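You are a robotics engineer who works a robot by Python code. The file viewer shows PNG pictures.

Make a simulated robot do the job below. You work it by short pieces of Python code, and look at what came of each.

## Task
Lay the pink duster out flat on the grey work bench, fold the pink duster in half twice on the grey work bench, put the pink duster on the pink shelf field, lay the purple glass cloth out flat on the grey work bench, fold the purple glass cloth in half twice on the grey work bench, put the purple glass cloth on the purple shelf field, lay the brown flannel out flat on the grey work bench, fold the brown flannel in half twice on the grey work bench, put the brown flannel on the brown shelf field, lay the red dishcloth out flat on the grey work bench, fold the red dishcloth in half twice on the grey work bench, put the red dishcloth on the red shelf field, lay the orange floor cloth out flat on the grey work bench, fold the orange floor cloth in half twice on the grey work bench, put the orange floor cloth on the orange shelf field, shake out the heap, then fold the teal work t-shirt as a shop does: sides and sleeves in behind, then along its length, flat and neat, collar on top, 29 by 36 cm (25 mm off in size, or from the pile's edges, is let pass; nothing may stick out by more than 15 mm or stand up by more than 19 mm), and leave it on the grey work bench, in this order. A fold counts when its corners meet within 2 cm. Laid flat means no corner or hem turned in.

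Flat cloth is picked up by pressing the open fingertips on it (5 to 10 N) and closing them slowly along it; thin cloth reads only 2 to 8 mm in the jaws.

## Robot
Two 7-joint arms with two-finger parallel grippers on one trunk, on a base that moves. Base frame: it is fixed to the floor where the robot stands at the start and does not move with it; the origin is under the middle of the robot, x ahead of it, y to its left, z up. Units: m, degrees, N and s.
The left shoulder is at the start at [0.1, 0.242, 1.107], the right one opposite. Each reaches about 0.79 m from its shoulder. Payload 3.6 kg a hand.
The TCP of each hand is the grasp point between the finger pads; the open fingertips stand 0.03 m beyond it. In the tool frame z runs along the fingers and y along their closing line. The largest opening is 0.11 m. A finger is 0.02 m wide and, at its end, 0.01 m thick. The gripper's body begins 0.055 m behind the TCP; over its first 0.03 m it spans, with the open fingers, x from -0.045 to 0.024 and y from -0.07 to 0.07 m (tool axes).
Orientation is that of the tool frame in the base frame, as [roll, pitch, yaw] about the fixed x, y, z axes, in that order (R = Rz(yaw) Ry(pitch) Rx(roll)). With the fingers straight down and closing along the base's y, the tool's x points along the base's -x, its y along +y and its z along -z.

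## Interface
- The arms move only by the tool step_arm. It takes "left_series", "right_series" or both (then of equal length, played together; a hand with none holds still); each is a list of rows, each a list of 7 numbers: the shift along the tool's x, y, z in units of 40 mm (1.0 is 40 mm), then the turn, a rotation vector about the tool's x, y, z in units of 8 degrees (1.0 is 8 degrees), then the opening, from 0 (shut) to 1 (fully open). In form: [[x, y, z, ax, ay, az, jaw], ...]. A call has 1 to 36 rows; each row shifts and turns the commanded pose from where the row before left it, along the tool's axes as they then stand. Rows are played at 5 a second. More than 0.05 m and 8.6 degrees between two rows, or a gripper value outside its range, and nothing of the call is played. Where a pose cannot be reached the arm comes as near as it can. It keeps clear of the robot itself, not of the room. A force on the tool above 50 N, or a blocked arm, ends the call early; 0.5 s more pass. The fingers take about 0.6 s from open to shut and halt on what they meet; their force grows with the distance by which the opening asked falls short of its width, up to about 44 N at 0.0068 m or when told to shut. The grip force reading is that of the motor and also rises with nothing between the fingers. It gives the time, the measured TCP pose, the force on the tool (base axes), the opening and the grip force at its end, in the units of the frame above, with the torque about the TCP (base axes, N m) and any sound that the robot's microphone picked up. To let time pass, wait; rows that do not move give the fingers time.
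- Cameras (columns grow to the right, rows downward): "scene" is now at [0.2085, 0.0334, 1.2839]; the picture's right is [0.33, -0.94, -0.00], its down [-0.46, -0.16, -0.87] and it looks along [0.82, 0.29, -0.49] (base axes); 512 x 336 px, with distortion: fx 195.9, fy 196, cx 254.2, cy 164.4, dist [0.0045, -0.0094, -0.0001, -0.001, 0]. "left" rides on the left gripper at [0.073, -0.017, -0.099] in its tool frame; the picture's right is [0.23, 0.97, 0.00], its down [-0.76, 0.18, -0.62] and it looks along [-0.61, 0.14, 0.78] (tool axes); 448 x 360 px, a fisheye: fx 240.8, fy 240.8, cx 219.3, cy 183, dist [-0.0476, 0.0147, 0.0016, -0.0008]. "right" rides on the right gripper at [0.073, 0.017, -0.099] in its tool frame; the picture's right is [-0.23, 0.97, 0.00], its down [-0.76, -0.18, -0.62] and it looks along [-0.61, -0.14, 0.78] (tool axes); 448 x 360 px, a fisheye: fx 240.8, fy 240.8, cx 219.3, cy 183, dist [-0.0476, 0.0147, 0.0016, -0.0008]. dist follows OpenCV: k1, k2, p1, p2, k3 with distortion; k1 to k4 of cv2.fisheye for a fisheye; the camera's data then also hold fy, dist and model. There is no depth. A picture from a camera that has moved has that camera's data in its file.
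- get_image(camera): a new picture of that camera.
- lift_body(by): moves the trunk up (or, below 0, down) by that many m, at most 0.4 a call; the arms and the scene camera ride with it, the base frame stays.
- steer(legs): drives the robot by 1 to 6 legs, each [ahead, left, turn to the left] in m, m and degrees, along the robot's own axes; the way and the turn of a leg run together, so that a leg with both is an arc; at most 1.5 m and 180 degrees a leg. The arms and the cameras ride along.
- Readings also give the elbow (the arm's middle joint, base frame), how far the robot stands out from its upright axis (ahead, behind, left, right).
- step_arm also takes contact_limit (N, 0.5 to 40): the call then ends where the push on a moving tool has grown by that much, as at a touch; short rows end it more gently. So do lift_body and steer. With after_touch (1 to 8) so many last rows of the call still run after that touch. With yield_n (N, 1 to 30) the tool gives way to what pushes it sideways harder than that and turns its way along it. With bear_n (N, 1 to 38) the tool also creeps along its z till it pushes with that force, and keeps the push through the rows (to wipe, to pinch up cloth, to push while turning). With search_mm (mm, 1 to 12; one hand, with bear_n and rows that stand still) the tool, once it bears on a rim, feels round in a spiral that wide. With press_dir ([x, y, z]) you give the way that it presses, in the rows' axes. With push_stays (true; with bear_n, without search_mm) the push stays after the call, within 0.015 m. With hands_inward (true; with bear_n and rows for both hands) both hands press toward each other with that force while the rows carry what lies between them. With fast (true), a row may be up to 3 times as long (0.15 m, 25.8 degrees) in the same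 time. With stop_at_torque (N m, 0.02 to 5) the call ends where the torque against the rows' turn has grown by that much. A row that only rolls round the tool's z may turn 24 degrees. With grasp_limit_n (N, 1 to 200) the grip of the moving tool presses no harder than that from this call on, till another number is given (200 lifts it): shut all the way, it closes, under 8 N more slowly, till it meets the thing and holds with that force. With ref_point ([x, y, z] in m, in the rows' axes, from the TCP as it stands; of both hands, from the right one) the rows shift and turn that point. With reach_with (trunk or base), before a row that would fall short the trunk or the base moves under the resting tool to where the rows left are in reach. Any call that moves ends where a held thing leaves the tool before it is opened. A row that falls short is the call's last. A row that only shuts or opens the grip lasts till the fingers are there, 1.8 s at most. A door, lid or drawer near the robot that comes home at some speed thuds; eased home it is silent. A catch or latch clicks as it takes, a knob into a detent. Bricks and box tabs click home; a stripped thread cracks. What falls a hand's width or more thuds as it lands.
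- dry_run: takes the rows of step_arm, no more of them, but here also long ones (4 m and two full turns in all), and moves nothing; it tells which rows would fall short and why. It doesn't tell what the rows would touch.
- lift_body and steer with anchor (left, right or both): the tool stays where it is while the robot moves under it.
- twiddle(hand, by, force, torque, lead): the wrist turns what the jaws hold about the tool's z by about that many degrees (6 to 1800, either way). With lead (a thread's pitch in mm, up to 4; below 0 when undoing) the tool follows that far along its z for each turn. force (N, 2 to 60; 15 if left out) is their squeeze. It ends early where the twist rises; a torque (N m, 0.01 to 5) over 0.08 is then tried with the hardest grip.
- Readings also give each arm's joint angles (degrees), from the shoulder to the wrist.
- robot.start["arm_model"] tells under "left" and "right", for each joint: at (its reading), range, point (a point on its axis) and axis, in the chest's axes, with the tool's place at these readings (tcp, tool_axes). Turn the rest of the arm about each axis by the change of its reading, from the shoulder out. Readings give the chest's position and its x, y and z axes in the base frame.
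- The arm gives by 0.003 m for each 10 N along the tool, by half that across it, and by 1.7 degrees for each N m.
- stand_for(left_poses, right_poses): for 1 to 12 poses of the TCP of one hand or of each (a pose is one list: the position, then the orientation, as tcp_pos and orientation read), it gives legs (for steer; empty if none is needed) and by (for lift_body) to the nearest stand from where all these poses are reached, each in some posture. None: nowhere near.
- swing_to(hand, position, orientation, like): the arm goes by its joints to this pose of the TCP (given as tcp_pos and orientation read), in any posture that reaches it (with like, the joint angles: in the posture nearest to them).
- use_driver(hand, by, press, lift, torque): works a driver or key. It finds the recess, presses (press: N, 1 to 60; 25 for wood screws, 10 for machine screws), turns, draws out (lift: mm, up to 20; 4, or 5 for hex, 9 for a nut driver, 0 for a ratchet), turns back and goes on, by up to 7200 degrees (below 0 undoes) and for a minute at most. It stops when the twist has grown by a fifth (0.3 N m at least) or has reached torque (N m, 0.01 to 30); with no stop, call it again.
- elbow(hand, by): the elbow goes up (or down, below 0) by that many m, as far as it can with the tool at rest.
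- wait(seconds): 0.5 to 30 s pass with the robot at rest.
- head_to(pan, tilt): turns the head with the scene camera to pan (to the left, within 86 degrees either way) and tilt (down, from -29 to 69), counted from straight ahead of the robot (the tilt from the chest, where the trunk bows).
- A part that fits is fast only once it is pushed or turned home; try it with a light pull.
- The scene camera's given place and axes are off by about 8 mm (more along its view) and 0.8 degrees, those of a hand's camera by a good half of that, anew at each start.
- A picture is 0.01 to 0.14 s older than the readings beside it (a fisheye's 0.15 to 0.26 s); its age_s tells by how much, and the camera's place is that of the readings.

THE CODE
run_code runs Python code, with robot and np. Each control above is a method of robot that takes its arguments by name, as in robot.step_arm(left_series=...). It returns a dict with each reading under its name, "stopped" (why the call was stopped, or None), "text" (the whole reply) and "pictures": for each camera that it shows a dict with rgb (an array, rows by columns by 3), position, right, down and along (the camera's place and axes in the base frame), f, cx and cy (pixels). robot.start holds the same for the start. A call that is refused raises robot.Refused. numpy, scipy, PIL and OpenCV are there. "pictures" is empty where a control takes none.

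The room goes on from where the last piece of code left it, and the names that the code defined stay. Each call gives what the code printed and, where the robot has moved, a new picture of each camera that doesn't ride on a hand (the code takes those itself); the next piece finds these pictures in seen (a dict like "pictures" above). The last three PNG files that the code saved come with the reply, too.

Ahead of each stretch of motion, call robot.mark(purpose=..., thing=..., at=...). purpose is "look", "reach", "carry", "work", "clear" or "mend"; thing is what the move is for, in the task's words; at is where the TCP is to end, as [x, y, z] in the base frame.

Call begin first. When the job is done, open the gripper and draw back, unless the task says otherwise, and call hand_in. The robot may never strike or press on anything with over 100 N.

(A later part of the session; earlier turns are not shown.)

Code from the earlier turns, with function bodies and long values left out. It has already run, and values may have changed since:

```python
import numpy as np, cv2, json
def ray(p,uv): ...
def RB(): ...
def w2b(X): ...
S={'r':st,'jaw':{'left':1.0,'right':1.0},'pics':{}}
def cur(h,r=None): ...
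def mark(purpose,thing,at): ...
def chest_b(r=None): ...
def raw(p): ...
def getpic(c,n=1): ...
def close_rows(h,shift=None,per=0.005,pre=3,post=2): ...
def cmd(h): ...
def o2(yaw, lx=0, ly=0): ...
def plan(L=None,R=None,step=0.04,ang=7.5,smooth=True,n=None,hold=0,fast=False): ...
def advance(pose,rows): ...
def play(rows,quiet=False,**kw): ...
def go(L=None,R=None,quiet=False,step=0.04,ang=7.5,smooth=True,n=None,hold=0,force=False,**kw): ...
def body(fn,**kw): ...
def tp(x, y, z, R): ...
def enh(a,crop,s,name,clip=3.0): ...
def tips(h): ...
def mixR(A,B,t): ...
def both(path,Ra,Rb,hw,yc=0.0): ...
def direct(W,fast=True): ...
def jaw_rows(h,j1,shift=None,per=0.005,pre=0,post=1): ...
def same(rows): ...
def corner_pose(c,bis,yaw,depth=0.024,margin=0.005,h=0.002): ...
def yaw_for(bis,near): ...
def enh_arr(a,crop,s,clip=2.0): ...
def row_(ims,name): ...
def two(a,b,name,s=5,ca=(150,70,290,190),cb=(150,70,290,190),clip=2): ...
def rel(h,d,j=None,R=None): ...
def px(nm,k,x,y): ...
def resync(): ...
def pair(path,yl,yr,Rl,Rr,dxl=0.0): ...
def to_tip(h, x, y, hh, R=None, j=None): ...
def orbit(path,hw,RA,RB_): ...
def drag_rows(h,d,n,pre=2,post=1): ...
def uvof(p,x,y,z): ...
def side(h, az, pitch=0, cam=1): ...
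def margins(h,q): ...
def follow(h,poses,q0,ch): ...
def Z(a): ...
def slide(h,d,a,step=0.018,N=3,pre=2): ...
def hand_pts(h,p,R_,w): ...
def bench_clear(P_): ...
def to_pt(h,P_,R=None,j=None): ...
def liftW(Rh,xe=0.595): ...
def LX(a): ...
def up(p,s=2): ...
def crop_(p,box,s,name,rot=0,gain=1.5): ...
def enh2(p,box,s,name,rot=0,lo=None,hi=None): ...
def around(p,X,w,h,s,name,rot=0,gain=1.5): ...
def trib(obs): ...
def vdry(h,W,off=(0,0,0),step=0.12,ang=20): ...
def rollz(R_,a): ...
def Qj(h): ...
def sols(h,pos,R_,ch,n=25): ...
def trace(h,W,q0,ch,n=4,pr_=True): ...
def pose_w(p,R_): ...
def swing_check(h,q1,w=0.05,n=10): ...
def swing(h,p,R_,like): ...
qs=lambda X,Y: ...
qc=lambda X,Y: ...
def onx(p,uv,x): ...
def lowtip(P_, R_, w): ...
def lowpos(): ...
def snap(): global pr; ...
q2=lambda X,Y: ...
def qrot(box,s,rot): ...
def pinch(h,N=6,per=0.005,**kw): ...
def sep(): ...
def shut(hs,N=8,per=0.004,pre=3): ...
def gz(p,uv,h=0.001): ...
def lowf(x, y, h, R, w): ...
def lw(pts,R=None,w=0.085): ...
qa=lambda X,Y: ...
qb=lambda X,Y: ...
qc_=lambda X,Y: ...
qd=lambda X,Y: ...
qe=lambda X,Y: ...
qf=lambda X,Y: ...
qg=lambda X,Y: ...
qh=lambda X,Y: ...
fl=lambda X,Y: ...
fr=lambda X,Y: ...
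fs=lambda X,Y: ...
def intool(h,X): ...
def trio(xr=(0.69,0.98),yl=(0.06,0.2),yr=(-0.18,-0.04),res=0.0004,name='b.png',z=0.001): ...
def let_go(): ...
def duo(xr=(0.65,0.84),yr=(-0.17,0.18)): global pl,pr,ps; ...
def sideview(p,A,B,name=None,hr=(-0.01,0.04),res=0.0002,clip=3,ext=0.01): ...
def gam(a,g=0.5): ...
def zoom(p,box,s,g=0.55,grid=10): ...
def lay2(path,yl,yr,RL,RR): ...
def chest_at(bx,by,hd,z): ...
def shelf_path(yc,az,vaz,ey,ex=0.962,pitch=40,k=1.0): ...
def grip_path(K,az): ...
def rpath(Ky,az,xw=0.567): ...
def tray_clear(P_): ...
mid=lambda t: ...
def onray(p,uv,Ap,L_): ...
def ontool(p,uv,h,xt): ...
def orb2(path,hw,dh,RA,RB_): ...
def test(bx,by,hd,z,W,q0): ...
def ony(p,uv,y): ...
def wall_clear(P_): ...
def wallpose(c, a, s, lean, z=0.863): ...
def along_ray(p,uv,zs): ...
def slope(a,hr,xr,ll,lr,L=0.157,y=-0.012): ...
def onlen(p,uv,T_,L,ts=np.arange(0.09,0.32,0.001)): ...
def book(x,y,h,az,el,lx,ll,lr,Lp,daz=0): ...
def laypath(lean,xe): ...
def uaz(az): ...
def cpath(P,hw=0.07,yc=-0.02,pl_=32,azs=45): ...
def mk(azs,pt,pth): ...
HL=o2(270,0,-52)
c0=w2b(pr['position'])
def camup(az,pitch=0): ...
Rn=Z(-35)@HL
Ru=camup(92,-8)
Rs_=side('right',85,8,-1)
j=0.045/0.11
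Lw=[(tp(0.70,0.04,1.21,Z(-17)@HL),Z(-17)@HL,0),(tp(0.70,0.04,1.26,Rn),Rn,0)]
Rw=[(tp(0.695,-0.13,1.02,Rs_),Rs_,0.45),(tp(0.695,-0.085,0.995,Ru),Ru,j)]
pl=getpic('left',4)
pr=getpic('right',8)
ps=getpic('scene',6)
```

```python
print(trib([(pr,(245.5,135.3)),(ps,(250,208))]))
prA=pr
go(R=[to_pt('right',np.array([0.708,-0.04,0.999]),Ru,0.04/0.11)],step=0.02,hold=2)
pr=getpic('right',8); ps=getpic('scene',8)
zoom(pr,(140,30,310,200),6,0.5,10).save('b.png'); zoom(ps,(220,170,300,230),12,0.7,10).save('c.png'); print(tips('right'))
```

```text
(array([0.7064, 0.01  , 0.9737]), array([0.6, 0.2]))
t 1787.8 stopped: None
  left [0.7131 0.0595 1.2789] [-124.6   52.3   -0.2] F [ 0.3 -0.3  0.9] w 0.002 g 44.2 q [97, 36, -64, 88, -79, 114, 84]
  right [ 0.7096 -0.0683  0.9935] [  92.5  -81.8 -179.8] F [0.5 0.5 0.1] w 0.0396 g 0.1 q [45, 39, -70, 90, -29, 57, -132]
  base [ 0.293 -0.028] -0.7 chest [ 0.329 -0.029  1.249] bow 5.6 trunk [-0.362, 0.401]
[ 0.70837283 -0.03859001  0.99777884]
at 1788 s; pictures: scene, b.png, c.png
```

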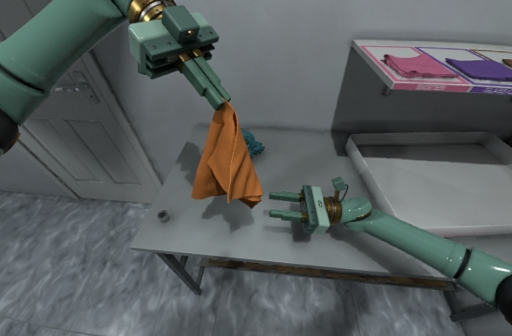

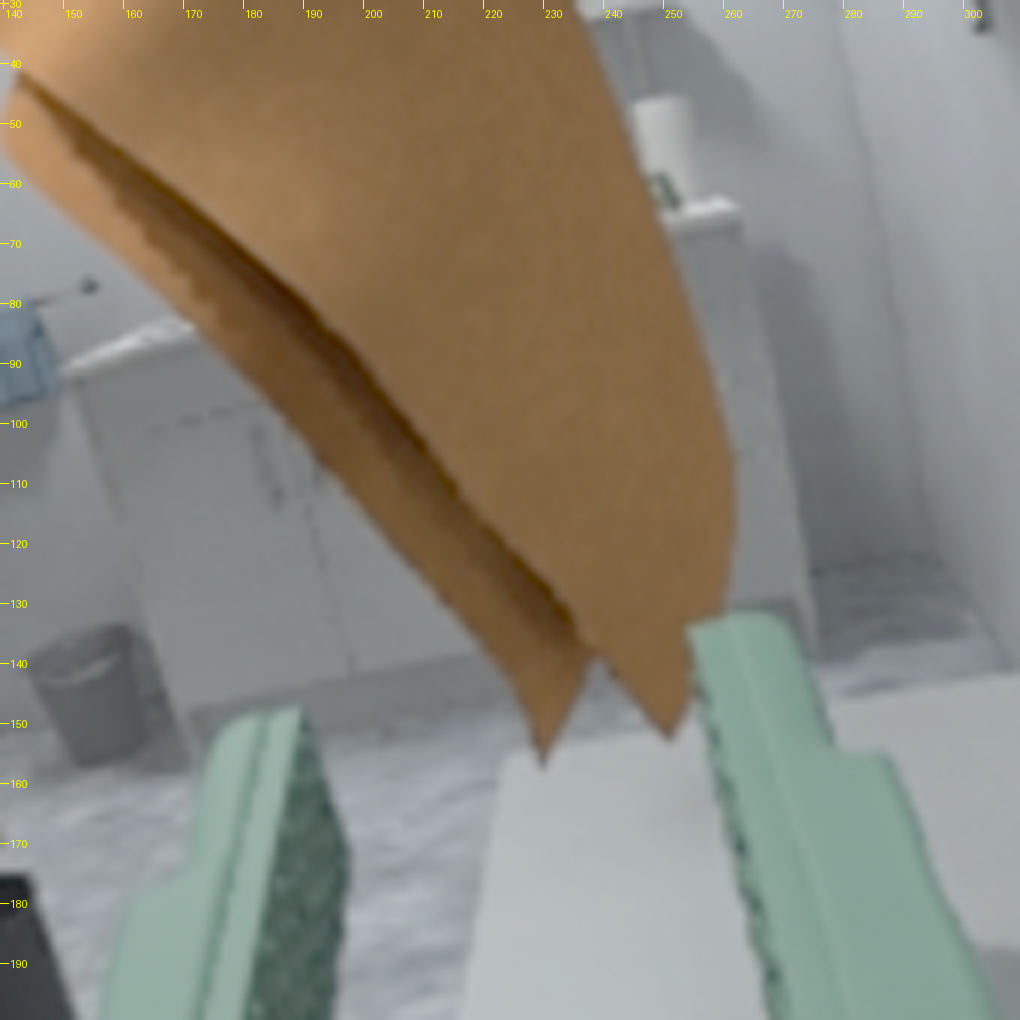

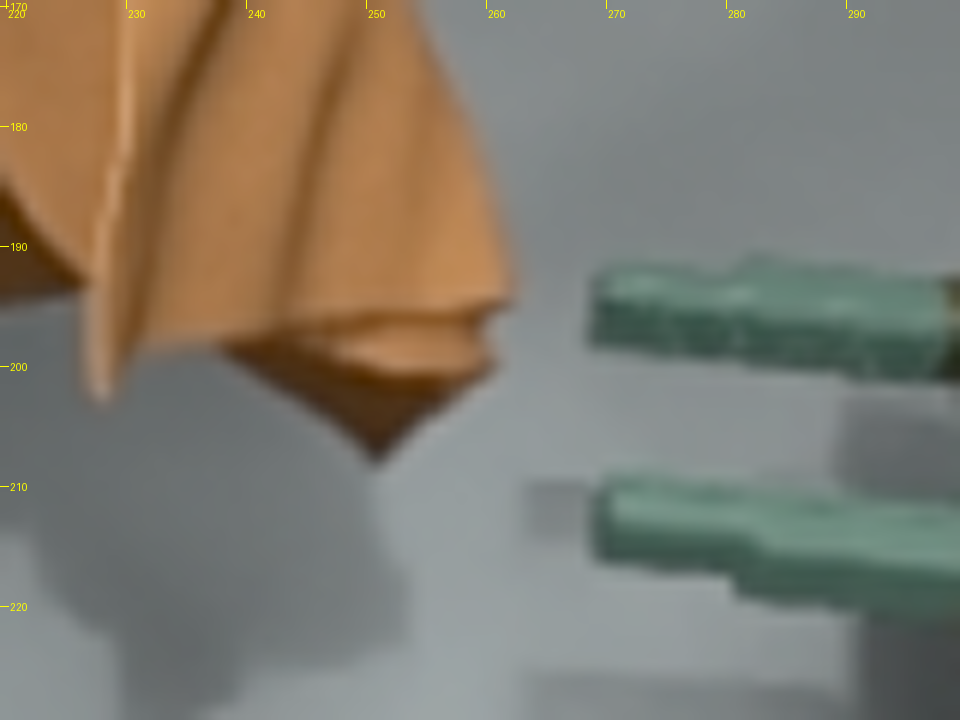

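```python
def onx(p,uv,x):
    c0=w2b(p['position']); d=RB().T@ray(p,np.array([uv],float))[0]; return c0+d*(x-c0[0])/d[0]
C_=trib([(pr,(230,157.5)),(ps,(251,208.3))]); print(C_); C_=C_[0]
for uv in[(238,198),(261,200)]:
    for x in(0.695,0.705,0.715): e=onx(ps,uv,x)-C_; print(uv,x,e.round(3),round(np.degrees(np.arctan2(e[2],e[1]))))
for pt in(-30,-40,-50):
    for az in(92,80):
        Ru2=camup(az,pt); G=C_+[0.007,0.009,0.021]
        W=[(tp(*(G-0.05*Ru2[:,2]),Ru2),Ru2,0.4),(tp(*G,Ru2),Ru2,0.4)]
        o=trace('right',[cur('right')+(0,)]+W,S['r']['right_joint angles'],chest_b(),pr_=False)
        print(pt,az,vdry('right',W)[:100],o[-1][0].round())
```

```text
(array([0.7052, 0.0075, 0.9746]), array([1.3, 0.4]))
(238, 198) 0.695 [-0.01   0.028  0.054] 63
(238, 198) 0.705 [-0.    0.03  0.04] 53
(238, 198) 0.715 [0.01  0.032 0.026] 38
(261, 200) 0.695 [-0.01  -0.025  0.052] 116
(261, 200) 0.705 [-0.    -0.025  0.038] 123
(261, 200) 0.715 [ 0.01  -0.025  0.023] 137
-30 92 every row is in reach [  38.   19.  -65.   69.  -26.   78. -153.]
-30 80 every row is in reach [  29.   21.  -59.   79.  -21.   64. -156.]
-40 92 every row is in reach [  37.   12.  -64.   58.  -28.   93. -162.]
-40 80 every row is in reach [  29.   14.  -58.   67.  -23.   80. -166.]
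-50 92 every row is in reach [  26.  -12.  -11.   43.  -89.  123. -160.]
-50 80 every row is in reach [  18.  -11.  -12.   54.  -79.  109. -159.]
at 1788 s; pictures: scene
```

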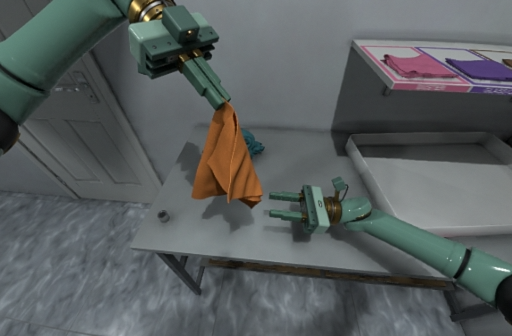

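```python
z0=tips('left').copy()
body('lift_body',by=0.11)
C2=C_+(tips('left')-z0); Ru2=camup(91,-42); j=0.04/0.11
G=C2+[0.008,0.0097,0.022]
go(R=[to_pt('right',G-0.05*Ru2[:,2]+[0,-0.005,0.01],camup(91,-28),j),to_pt('right',G-0.025*Ru2[:,2],Ru2,j),to_pt('right',G,Ru2,j)],step=0.02,ang=6,hold=2)
pr=getpic('right',8); ps=getpic('scene',8)
zoom(pr,(140,60,310,230),6,0.5,10).save('b.png'); zoom(ps,(220,170,300,240),12,0.7,10).save('c.png'); print(tips('right'),C2)
```

```text
t 1792.2 stopped: None
  left [0.7132 0.059  1.3901] [-125.3   52.     0.3] F [ 1.  -0.2 -0.6] w 0.002 g 44.1 q [97, 34, -69, 81, -78, 116, 78]
  right [ 0.7123 -0.0049  1.0895] [  90.5  -47.9 -180. ] F [-0.3 -0.7  0.1] w 0.0396 g 0.1 q [30, 4, -47, 50, -46, 100, -158]
  base [ 0.293 -0.028] -0.7 chest [ 0.308 -0.029  1.358] bow 2.2 trunk [-0.472, 0.291]
[0.71207516 0.0173526  1.1096128 ] [0.70515656 0.00726026 1.08397611]
at 1792 s; pictures: scene, b.png, c.png
```

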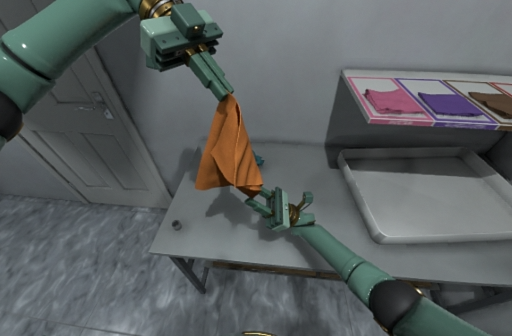

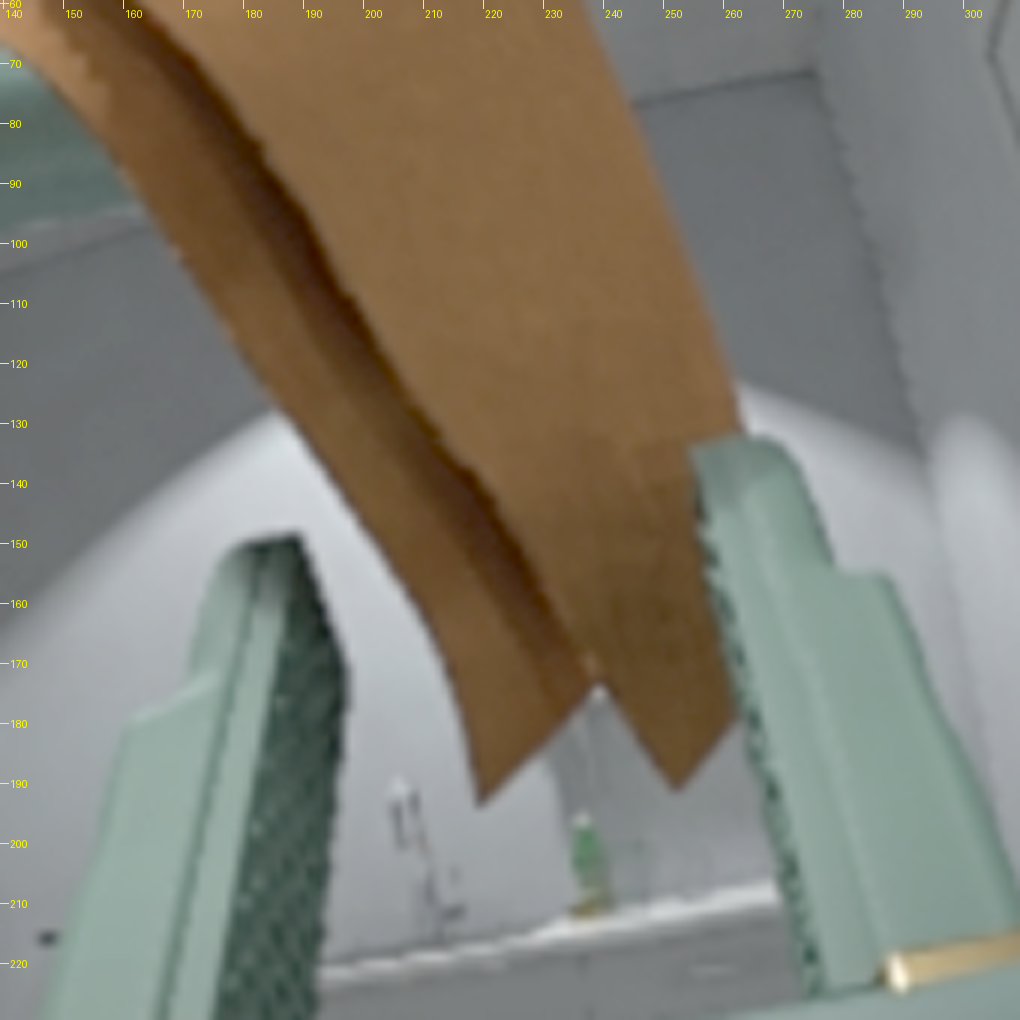

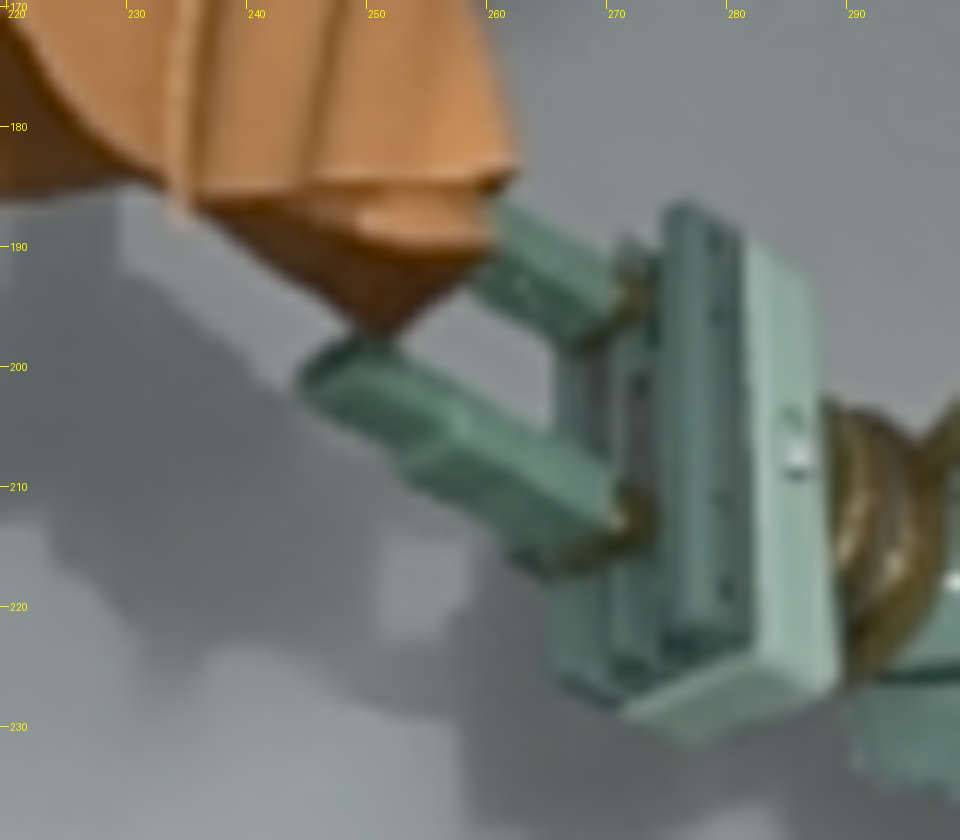

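```python
play({'right':close_rows('right',shift=(0.003,-0.001,-0.003),pre=0,post=3,per=0.007)})
pr=getpic('right',8); ps=getpic('scene',8)
zoom(pr,(150,70,290,220),7,0.5,10).save('b.png'); zoom(ps,(190,90,300,220),8,0.7,10).save('c.png'); print(tips('right'))
```

```text
t 1795.5 stopped: None
  left [0.7134 0.059  1.3901] [-125.3   52.     0.3] F [-0.5 -0.5 -0.7] w 0.002 g 44.0 q [97, 34, -69, 81, -78, 116, 78]
  right [ 0.7162 -0.0052  1.0857] [  90.8  -48.  -179.9] F [-0.5  0.5  0.2] w 0.0028 g 40.1 q [31, 4, -47, 47, -46, 102, -159]
  base [ 0.293 -0.028] -0.7 chest [ 0.308 -0.029  1.358] bow 2.2 trunk [-0.472, 0.291]
[0.71593808 0.0170646  1.10577389]
at 1796 s; pictures: scene, b.png, c.png
```

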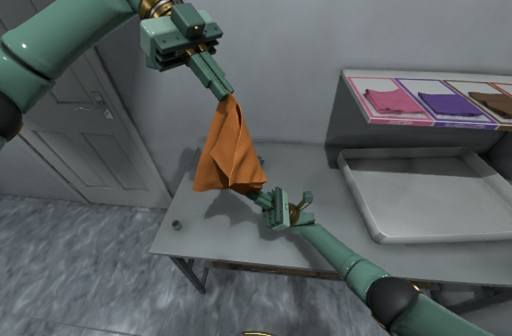

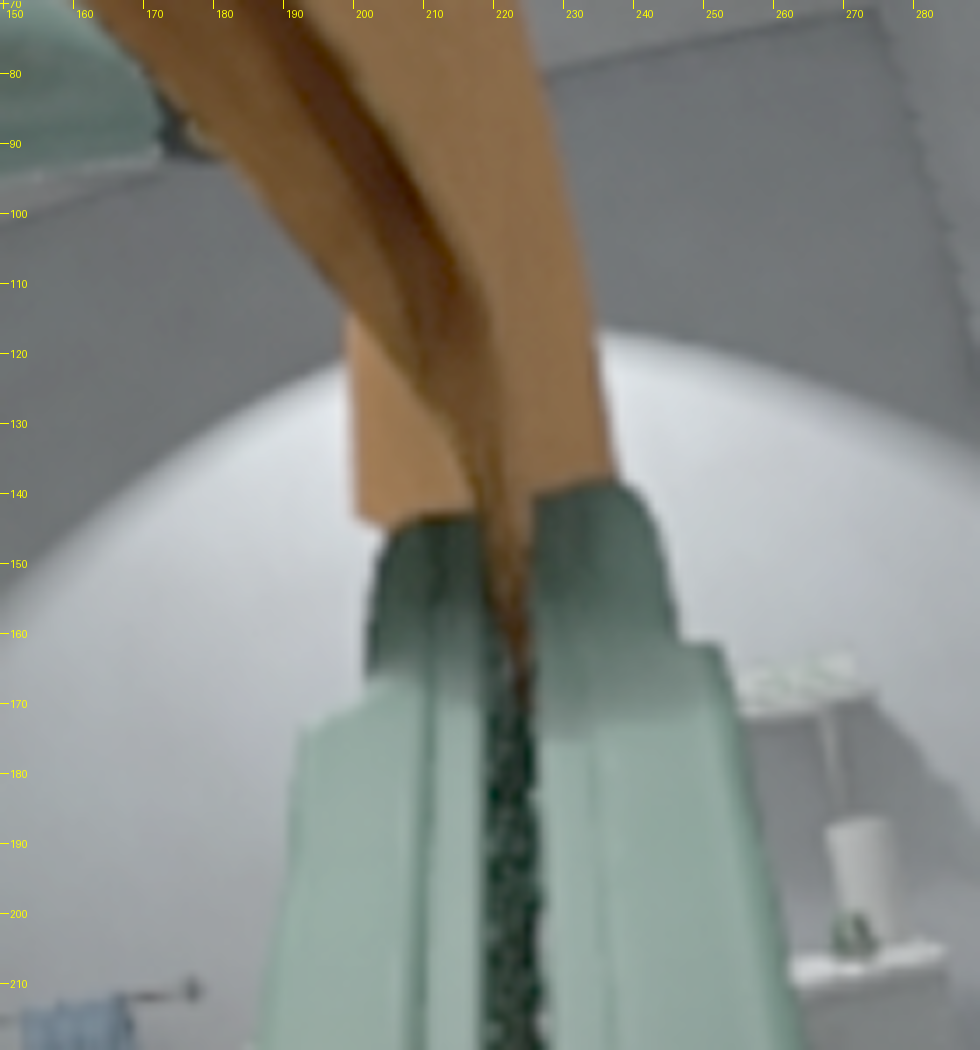

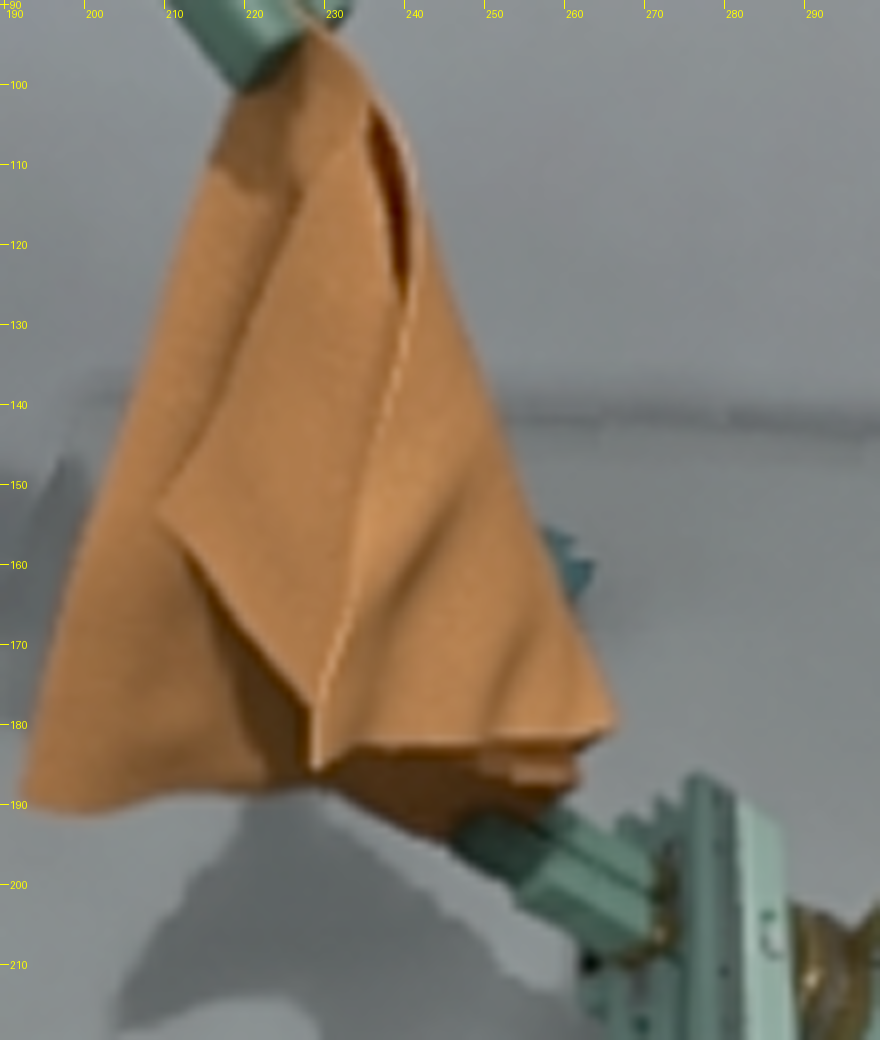

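```python
Rs_=side('right',88,-5,-1); Rq=mixR(Ru2,Rs_,0.5); HR=o2(90,0,52); Rq2=mixR(Rs_,HR,0.5)
HL2=o2(270,0,-72); RL0=cmd('left')[1]
Lw=[(tp(0.75,0.07,1.335,mixR(RL0,HL2,0.3)),mixR(RL0,HL2,0.3),0),(tp(0.79,0.10,1.25,mixR(RL0,HL2,0.6)),mixR(RL0,HL2,0.6),0),(tp(0.78,0.11,1.17,mixR(RL0,HL2,0.9)),mixR(RL0,HL2,0.9),0)]
Rw=[(tp(0.705,-0.03,1.14,Rq),Rq,0),(tp(0.69,-0.07,1.19,Rs_),Rs_,0),(tp(0.69,-0.085,1.215,Rq2),Rq2,0)]
print([round(np.linalg.norm(a[0]+0.03*a[1][:,2]-b[0]-0.03*b[1][:,2]),3) for a,b in zip(Lw,Rw)])
Lw2=[(Lw[-1][0]+[-0.005,0.002,-0.01],Lw[-1][1],0.3),(tp(0.72,0.15,1.13,HL2),HL2,0.45)]
Rw2=[(tp(0.69,-0.087,1.22,mixR(Rq2,HR,0.35)),mixR(Rq2,HR,0.35),0),(tp(0.69,-0.09,1.225,HR),HR,0)]
mark('mend','orange floor cloth',Rw2[-1][0])
go(L=Lw+Lw2,R=Rw+Rw2,step=0.035,hold=6)
pl=getpic('left',6); pr=getpic('right',4); ps=getpic('scene',6)
zoom(pl,(60,0,400,260),3,0.5,20).rotate(180).save('a.png'); zoom(pr,(60,0,400,260),3,0.5,20).rotate(180).save('b.png'); zoom(ps,(190,120,340,270),7,0.7,10).save('c.png'); print(tips('left'),tips('right'))
```

```text
[np.float64(0.224), np.float64(0.206), np.float64(0.219)]
t 1802.8 stopped: None
  left [0.7213 0.1791 1.1389] [-90.1  72.1   0.2] F [-0.8  0.5  0.5] w 0.0499 g 0.1 q [45, 62, -57, 95, -57, 70, 72]
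  right [ 0.687  -0.1137  1.2444] [89.6 52.2  0.1] F [-1.2 -0.3 -0.3] w 0.0028 g 40.2 q [133, 40, -141, 118, -11, 32, 86]
  base [ 0.293 -0.028] -0.7 chest [ 0.307 -0.029  1.358] bow 2.2 trunk [-0.472, 0.291]
[0.7213529  0.15057965 1.12967936] [ 0.68715595 -0.08999458  1.22601282]
at 1805 s; pictures: scene, a.png, b.png, c.png
```

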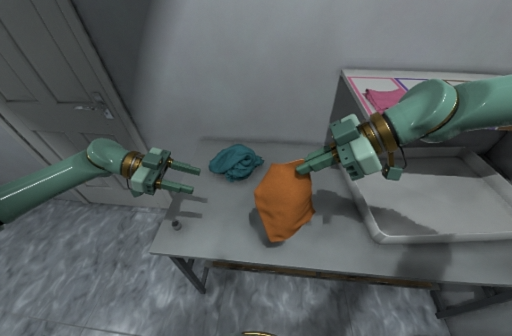

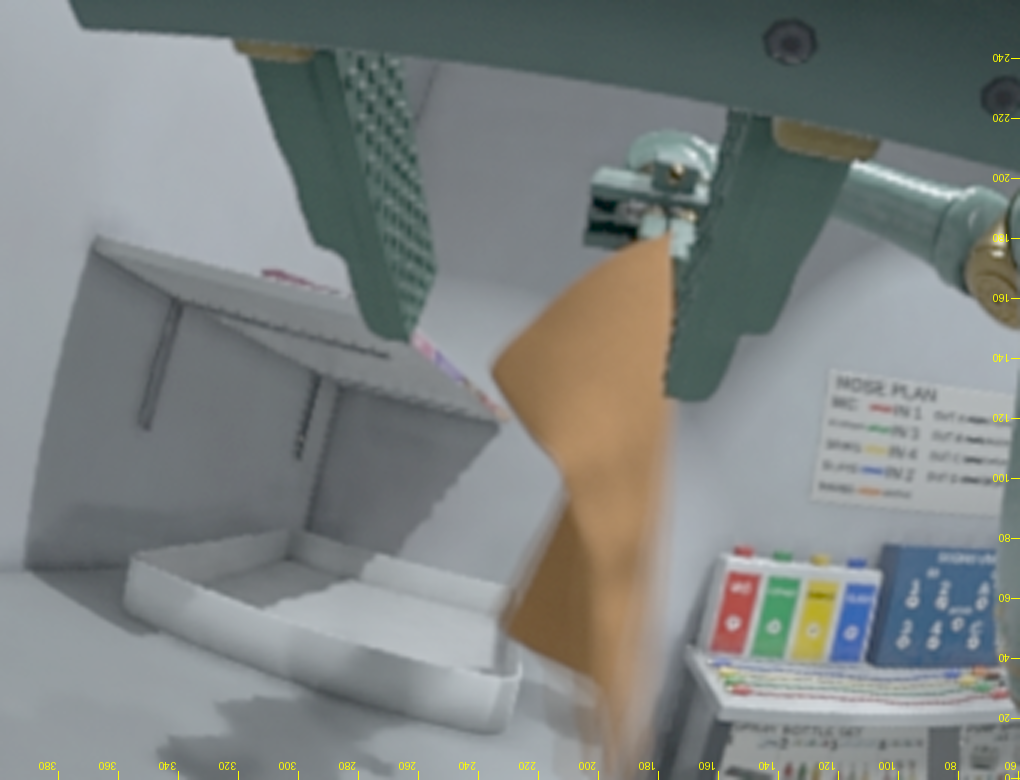

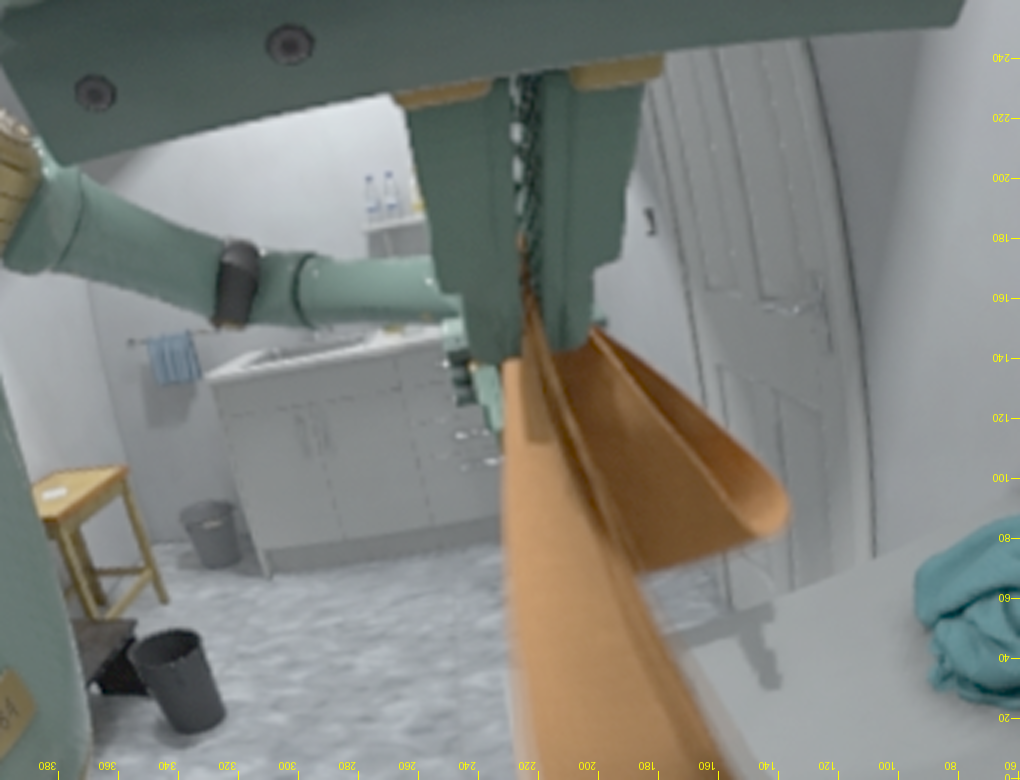

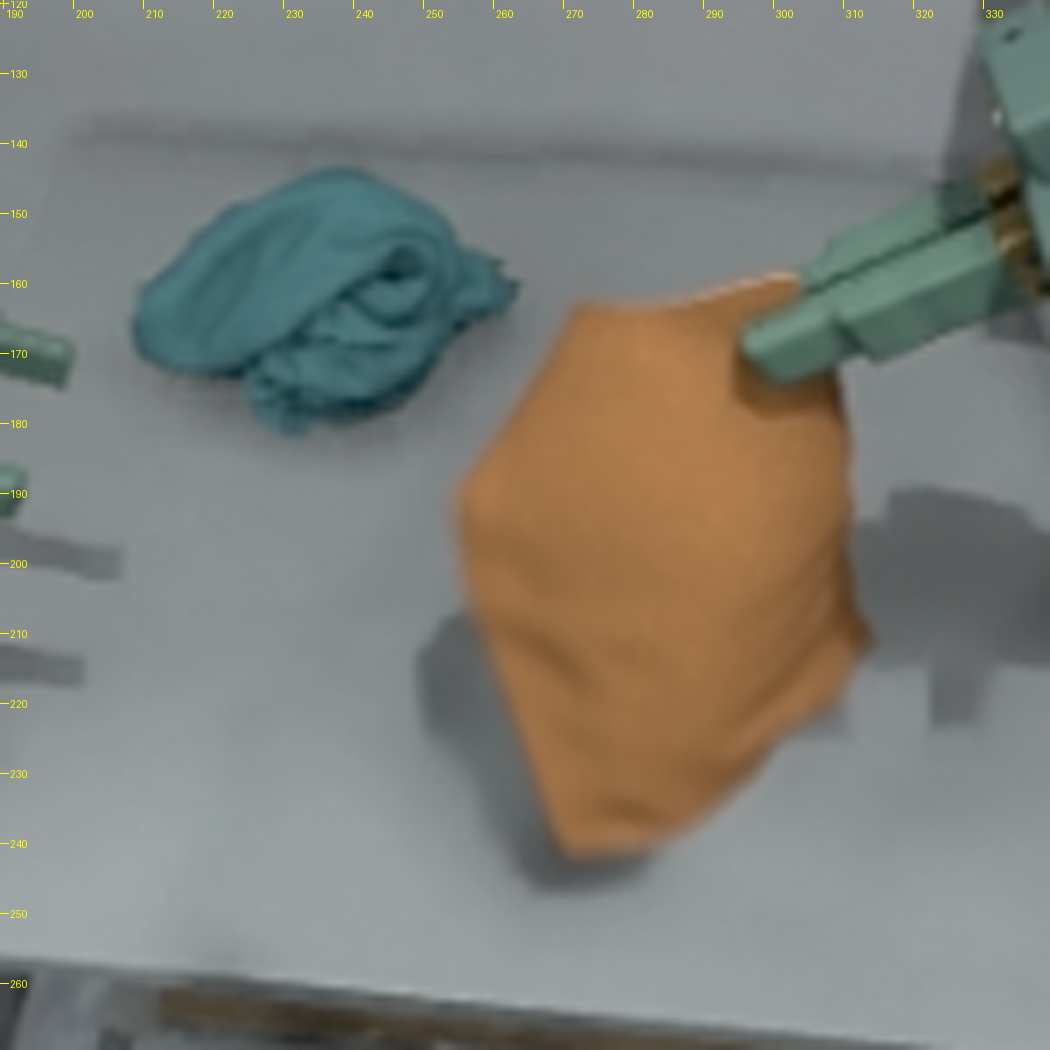

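```python
pl=getpic('left',6); pr=getpic('right',4); ps=getpic('scene',6)
zoom(pl,(160,70,270,200),7,0.5,10).rotate(180).save('a.png'); zoom(pr,(120,50,230,160),7,0.5,10).rotate(180).save('b.png'); zoom(ps,(240,145,325,250),9,0.7,10).save('c.png')
M2_=trib([(pl,(235,136)),(pr,(138,90)),(ps,(273,163))]); print(M2_,np.linalg.norm(M2_[0]-tips('right')))
print(trib([(pl,(210.5,94)),(ps,(255,191))]))
```

```text
(array([ 0.7644, -0.0442,  1.1492]), array([2.5, 6.3, 3.6])) 0.11816934720549035
(array([7.1600e-01, 4.0000e-04, 1.0991e+00]), array([2.8, 1.3]))
at 1807 s; pictures: a.png, b.png, c.png
```

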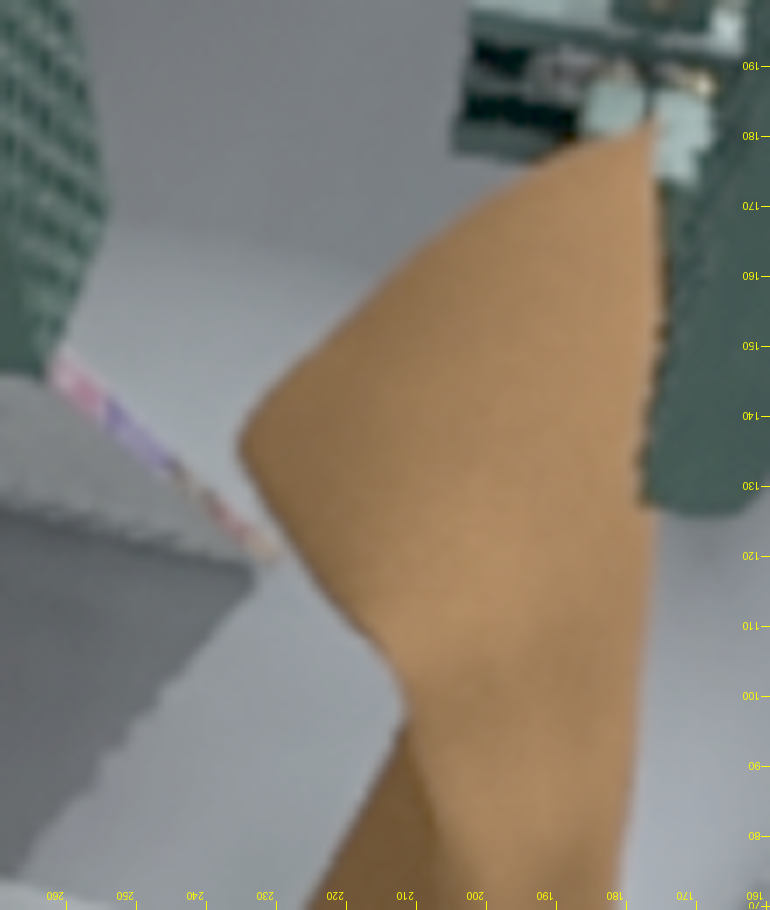

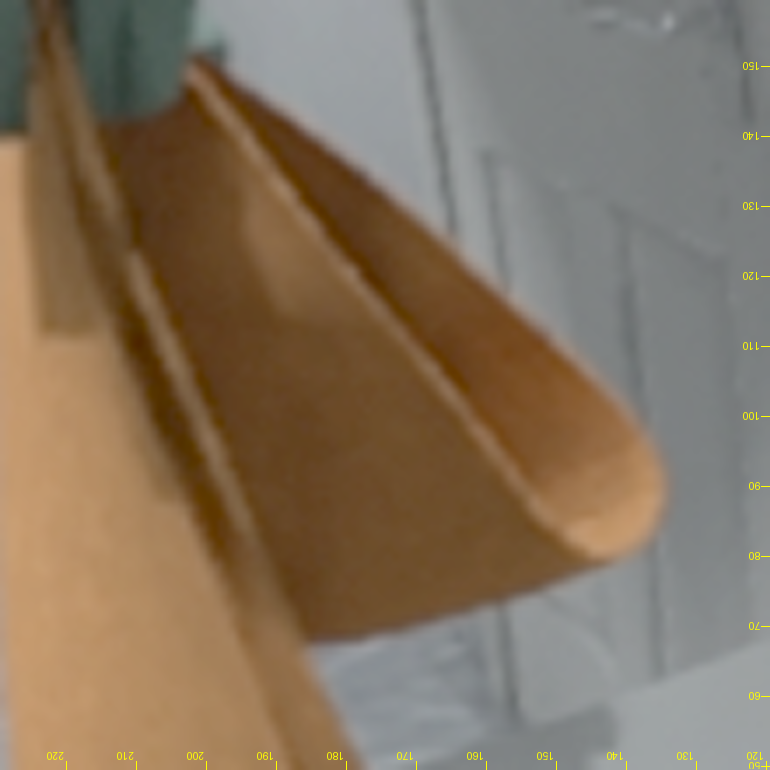

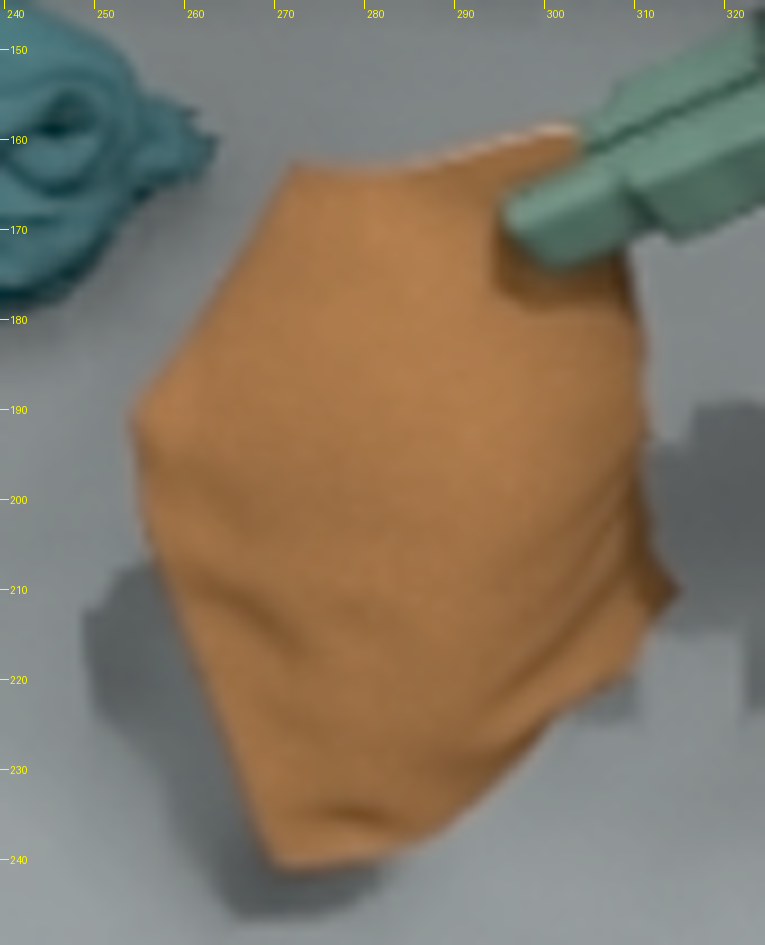

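```python
def camdown(az,pitch=0):
    return camup(az,pitch)@np.diag([-1.0,-1,1])
HR2=Z(62)@HR; TR=np.array([0.615,-0.08,1.226]); Mp=TR+Z(62)@(np.array([0.765,-0.044,1.147])-tips('right'))
j=0.05/0.11
for az,pt in[(-125,-10),(-120,-20),(-130,0)]:
    GL=camdown(az,pt); print(az,pt,vdry('left',[(tp(*(Mp-0.06*GL[:,2]),GL),GL,j),(tp(*(Mp+0.02*GL[:,2]),GL),GL,j)])[:150])
print(vdry('right',[(tp(*TR,HR2),HR2,0)])[:200],Mp)
GL=camdown(-124,-12)
go(L=[(tp(*(Mp-0.07*GL[:,2]),GL),GL,j)],R=[(tp(*TR,HR2),HR2,0)],step=0.025,ang=6,hold=6)
pl=getpic('left',6); pr=getpic('right',4); ps=getpic('scene',6)
zoom(pl,(130,50,310,230),5,0.5,10).rotate(180).save('a.png'); zoom(pr,(120,50,230,160),7,0.5,10).rotate(180).save('b.png'); zoom(ps,(190,130,350,290),6,0.7,10).save('c.png'); print(tips('left'),tips('right'))
```

```text
-125 -10 every row is in reach
-120 -20 every row is in reach
-130 0 every row is in reach
every row is in reach [0.61093477 0.01032536 1.14698718]
t 1810.2 stopped: None
  left [0.6655 0.0902 1.1266] [  55.4   77.8 -179.1] F [ 0.7  0.1 -0.1] w 0.0499 g 0.1 q [46, 37, -65, 73, -59, 115, 38]
  right [ 0.6339 -0.0921  1.2459] [152.1  52.   -0.4] F [-0.4  0.  -0.6] w 0.0028 g 40.8 q [116, 24, -123, 94, -43, 95, 42]
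  base [ 0.293 -0.028] -0.7 chest [ 0.307 -0.029  1.359] bow 2.2 trunk [-0.472, 0.291]
[0.64927307 0.06575119 1.13293896] [ 0.61307884 -0.0808373   1.22743061]
at 1812 s; pictures: scene, a.png, b.png, c.png
```

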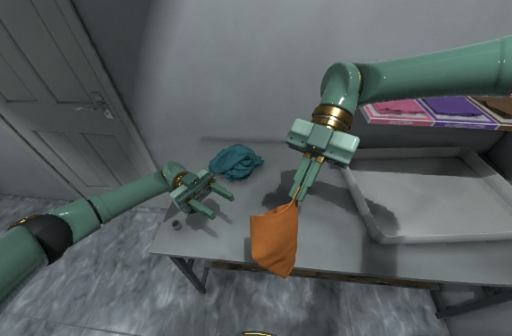

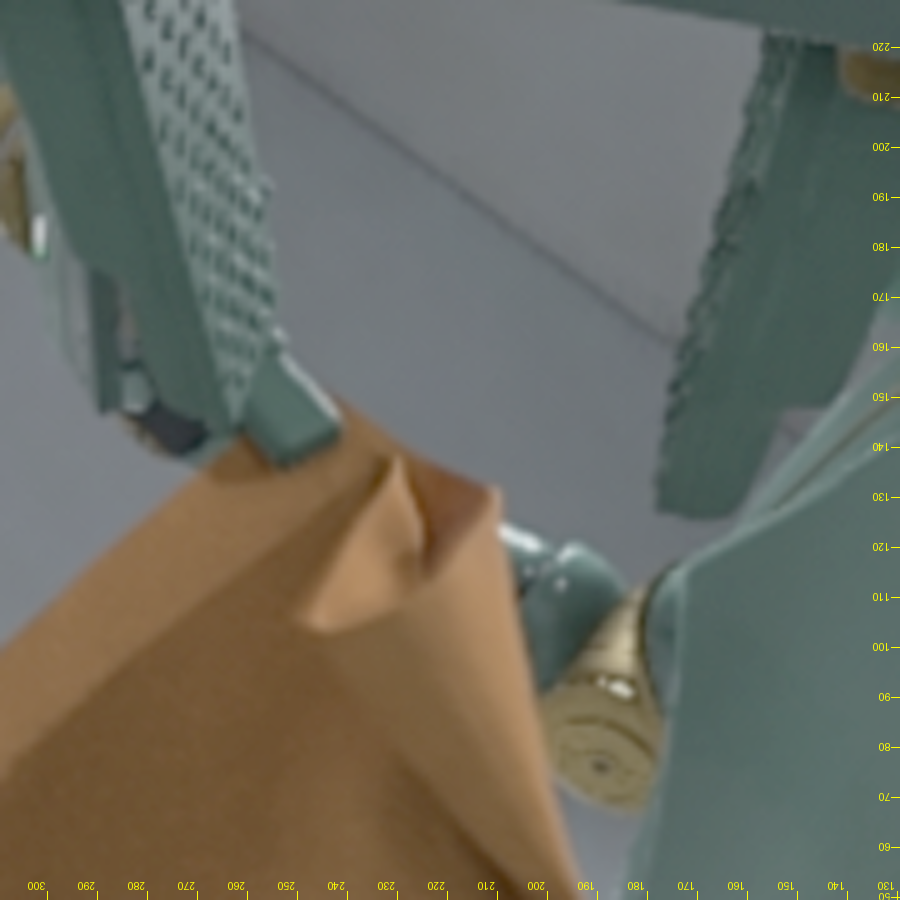

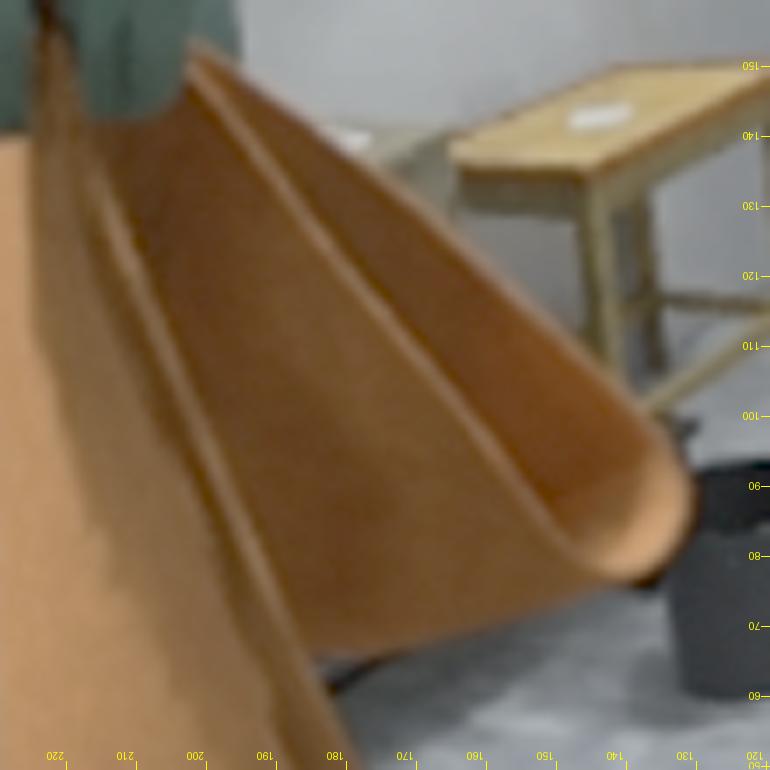

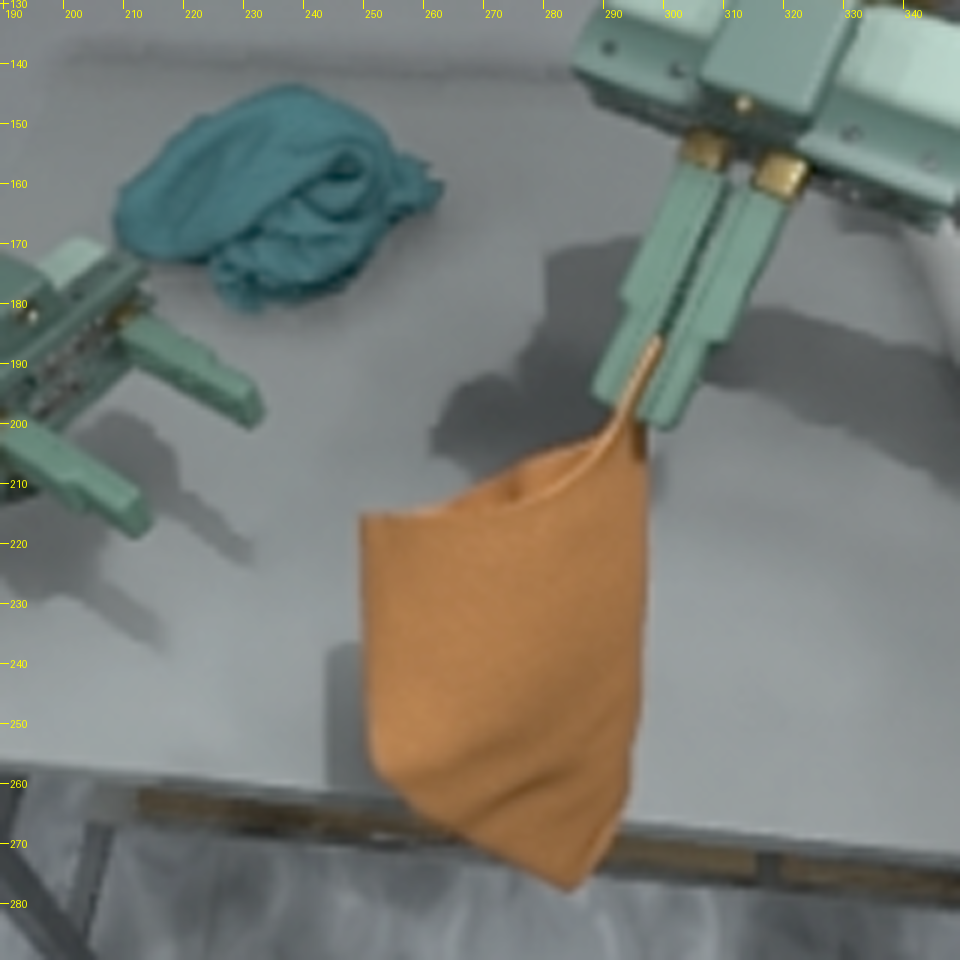

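```python
print(trib([(pl,(246,104)),(ps,(249.8,215.5))]),trib([(pl,(246,104)),(pr,(135,82))]),trib([(ps,(249.8,215.5)),(pr,(135,82))]))
print(trib([(pl,(210,131)),(pr,(150,110))]),trib([(pl,(210,131)),(ps,(272,214.5))]))
zoom(pl,(150,0,330,160),6,0.5,10).rotate(180).save('a.png')
```

```text
(array([0.6302, 0.005 , 1.1329]), array([1.7, 0.7])) (array([ 0.6241, -0.0125,  1.1459]), array([1.6, 1.7])) (array([6.1940e-01, 1.1000e-03, 1.1426e+00]), array([2.1, 4.8]))
(array([0.6044, 0.0016, 1.174 ]), array([7.6, 8.1])) (array([ 0.5819, -0.0386,  1.2202]), array([0.6, 0.5]))
at 1812 s; pictures: a.png
```

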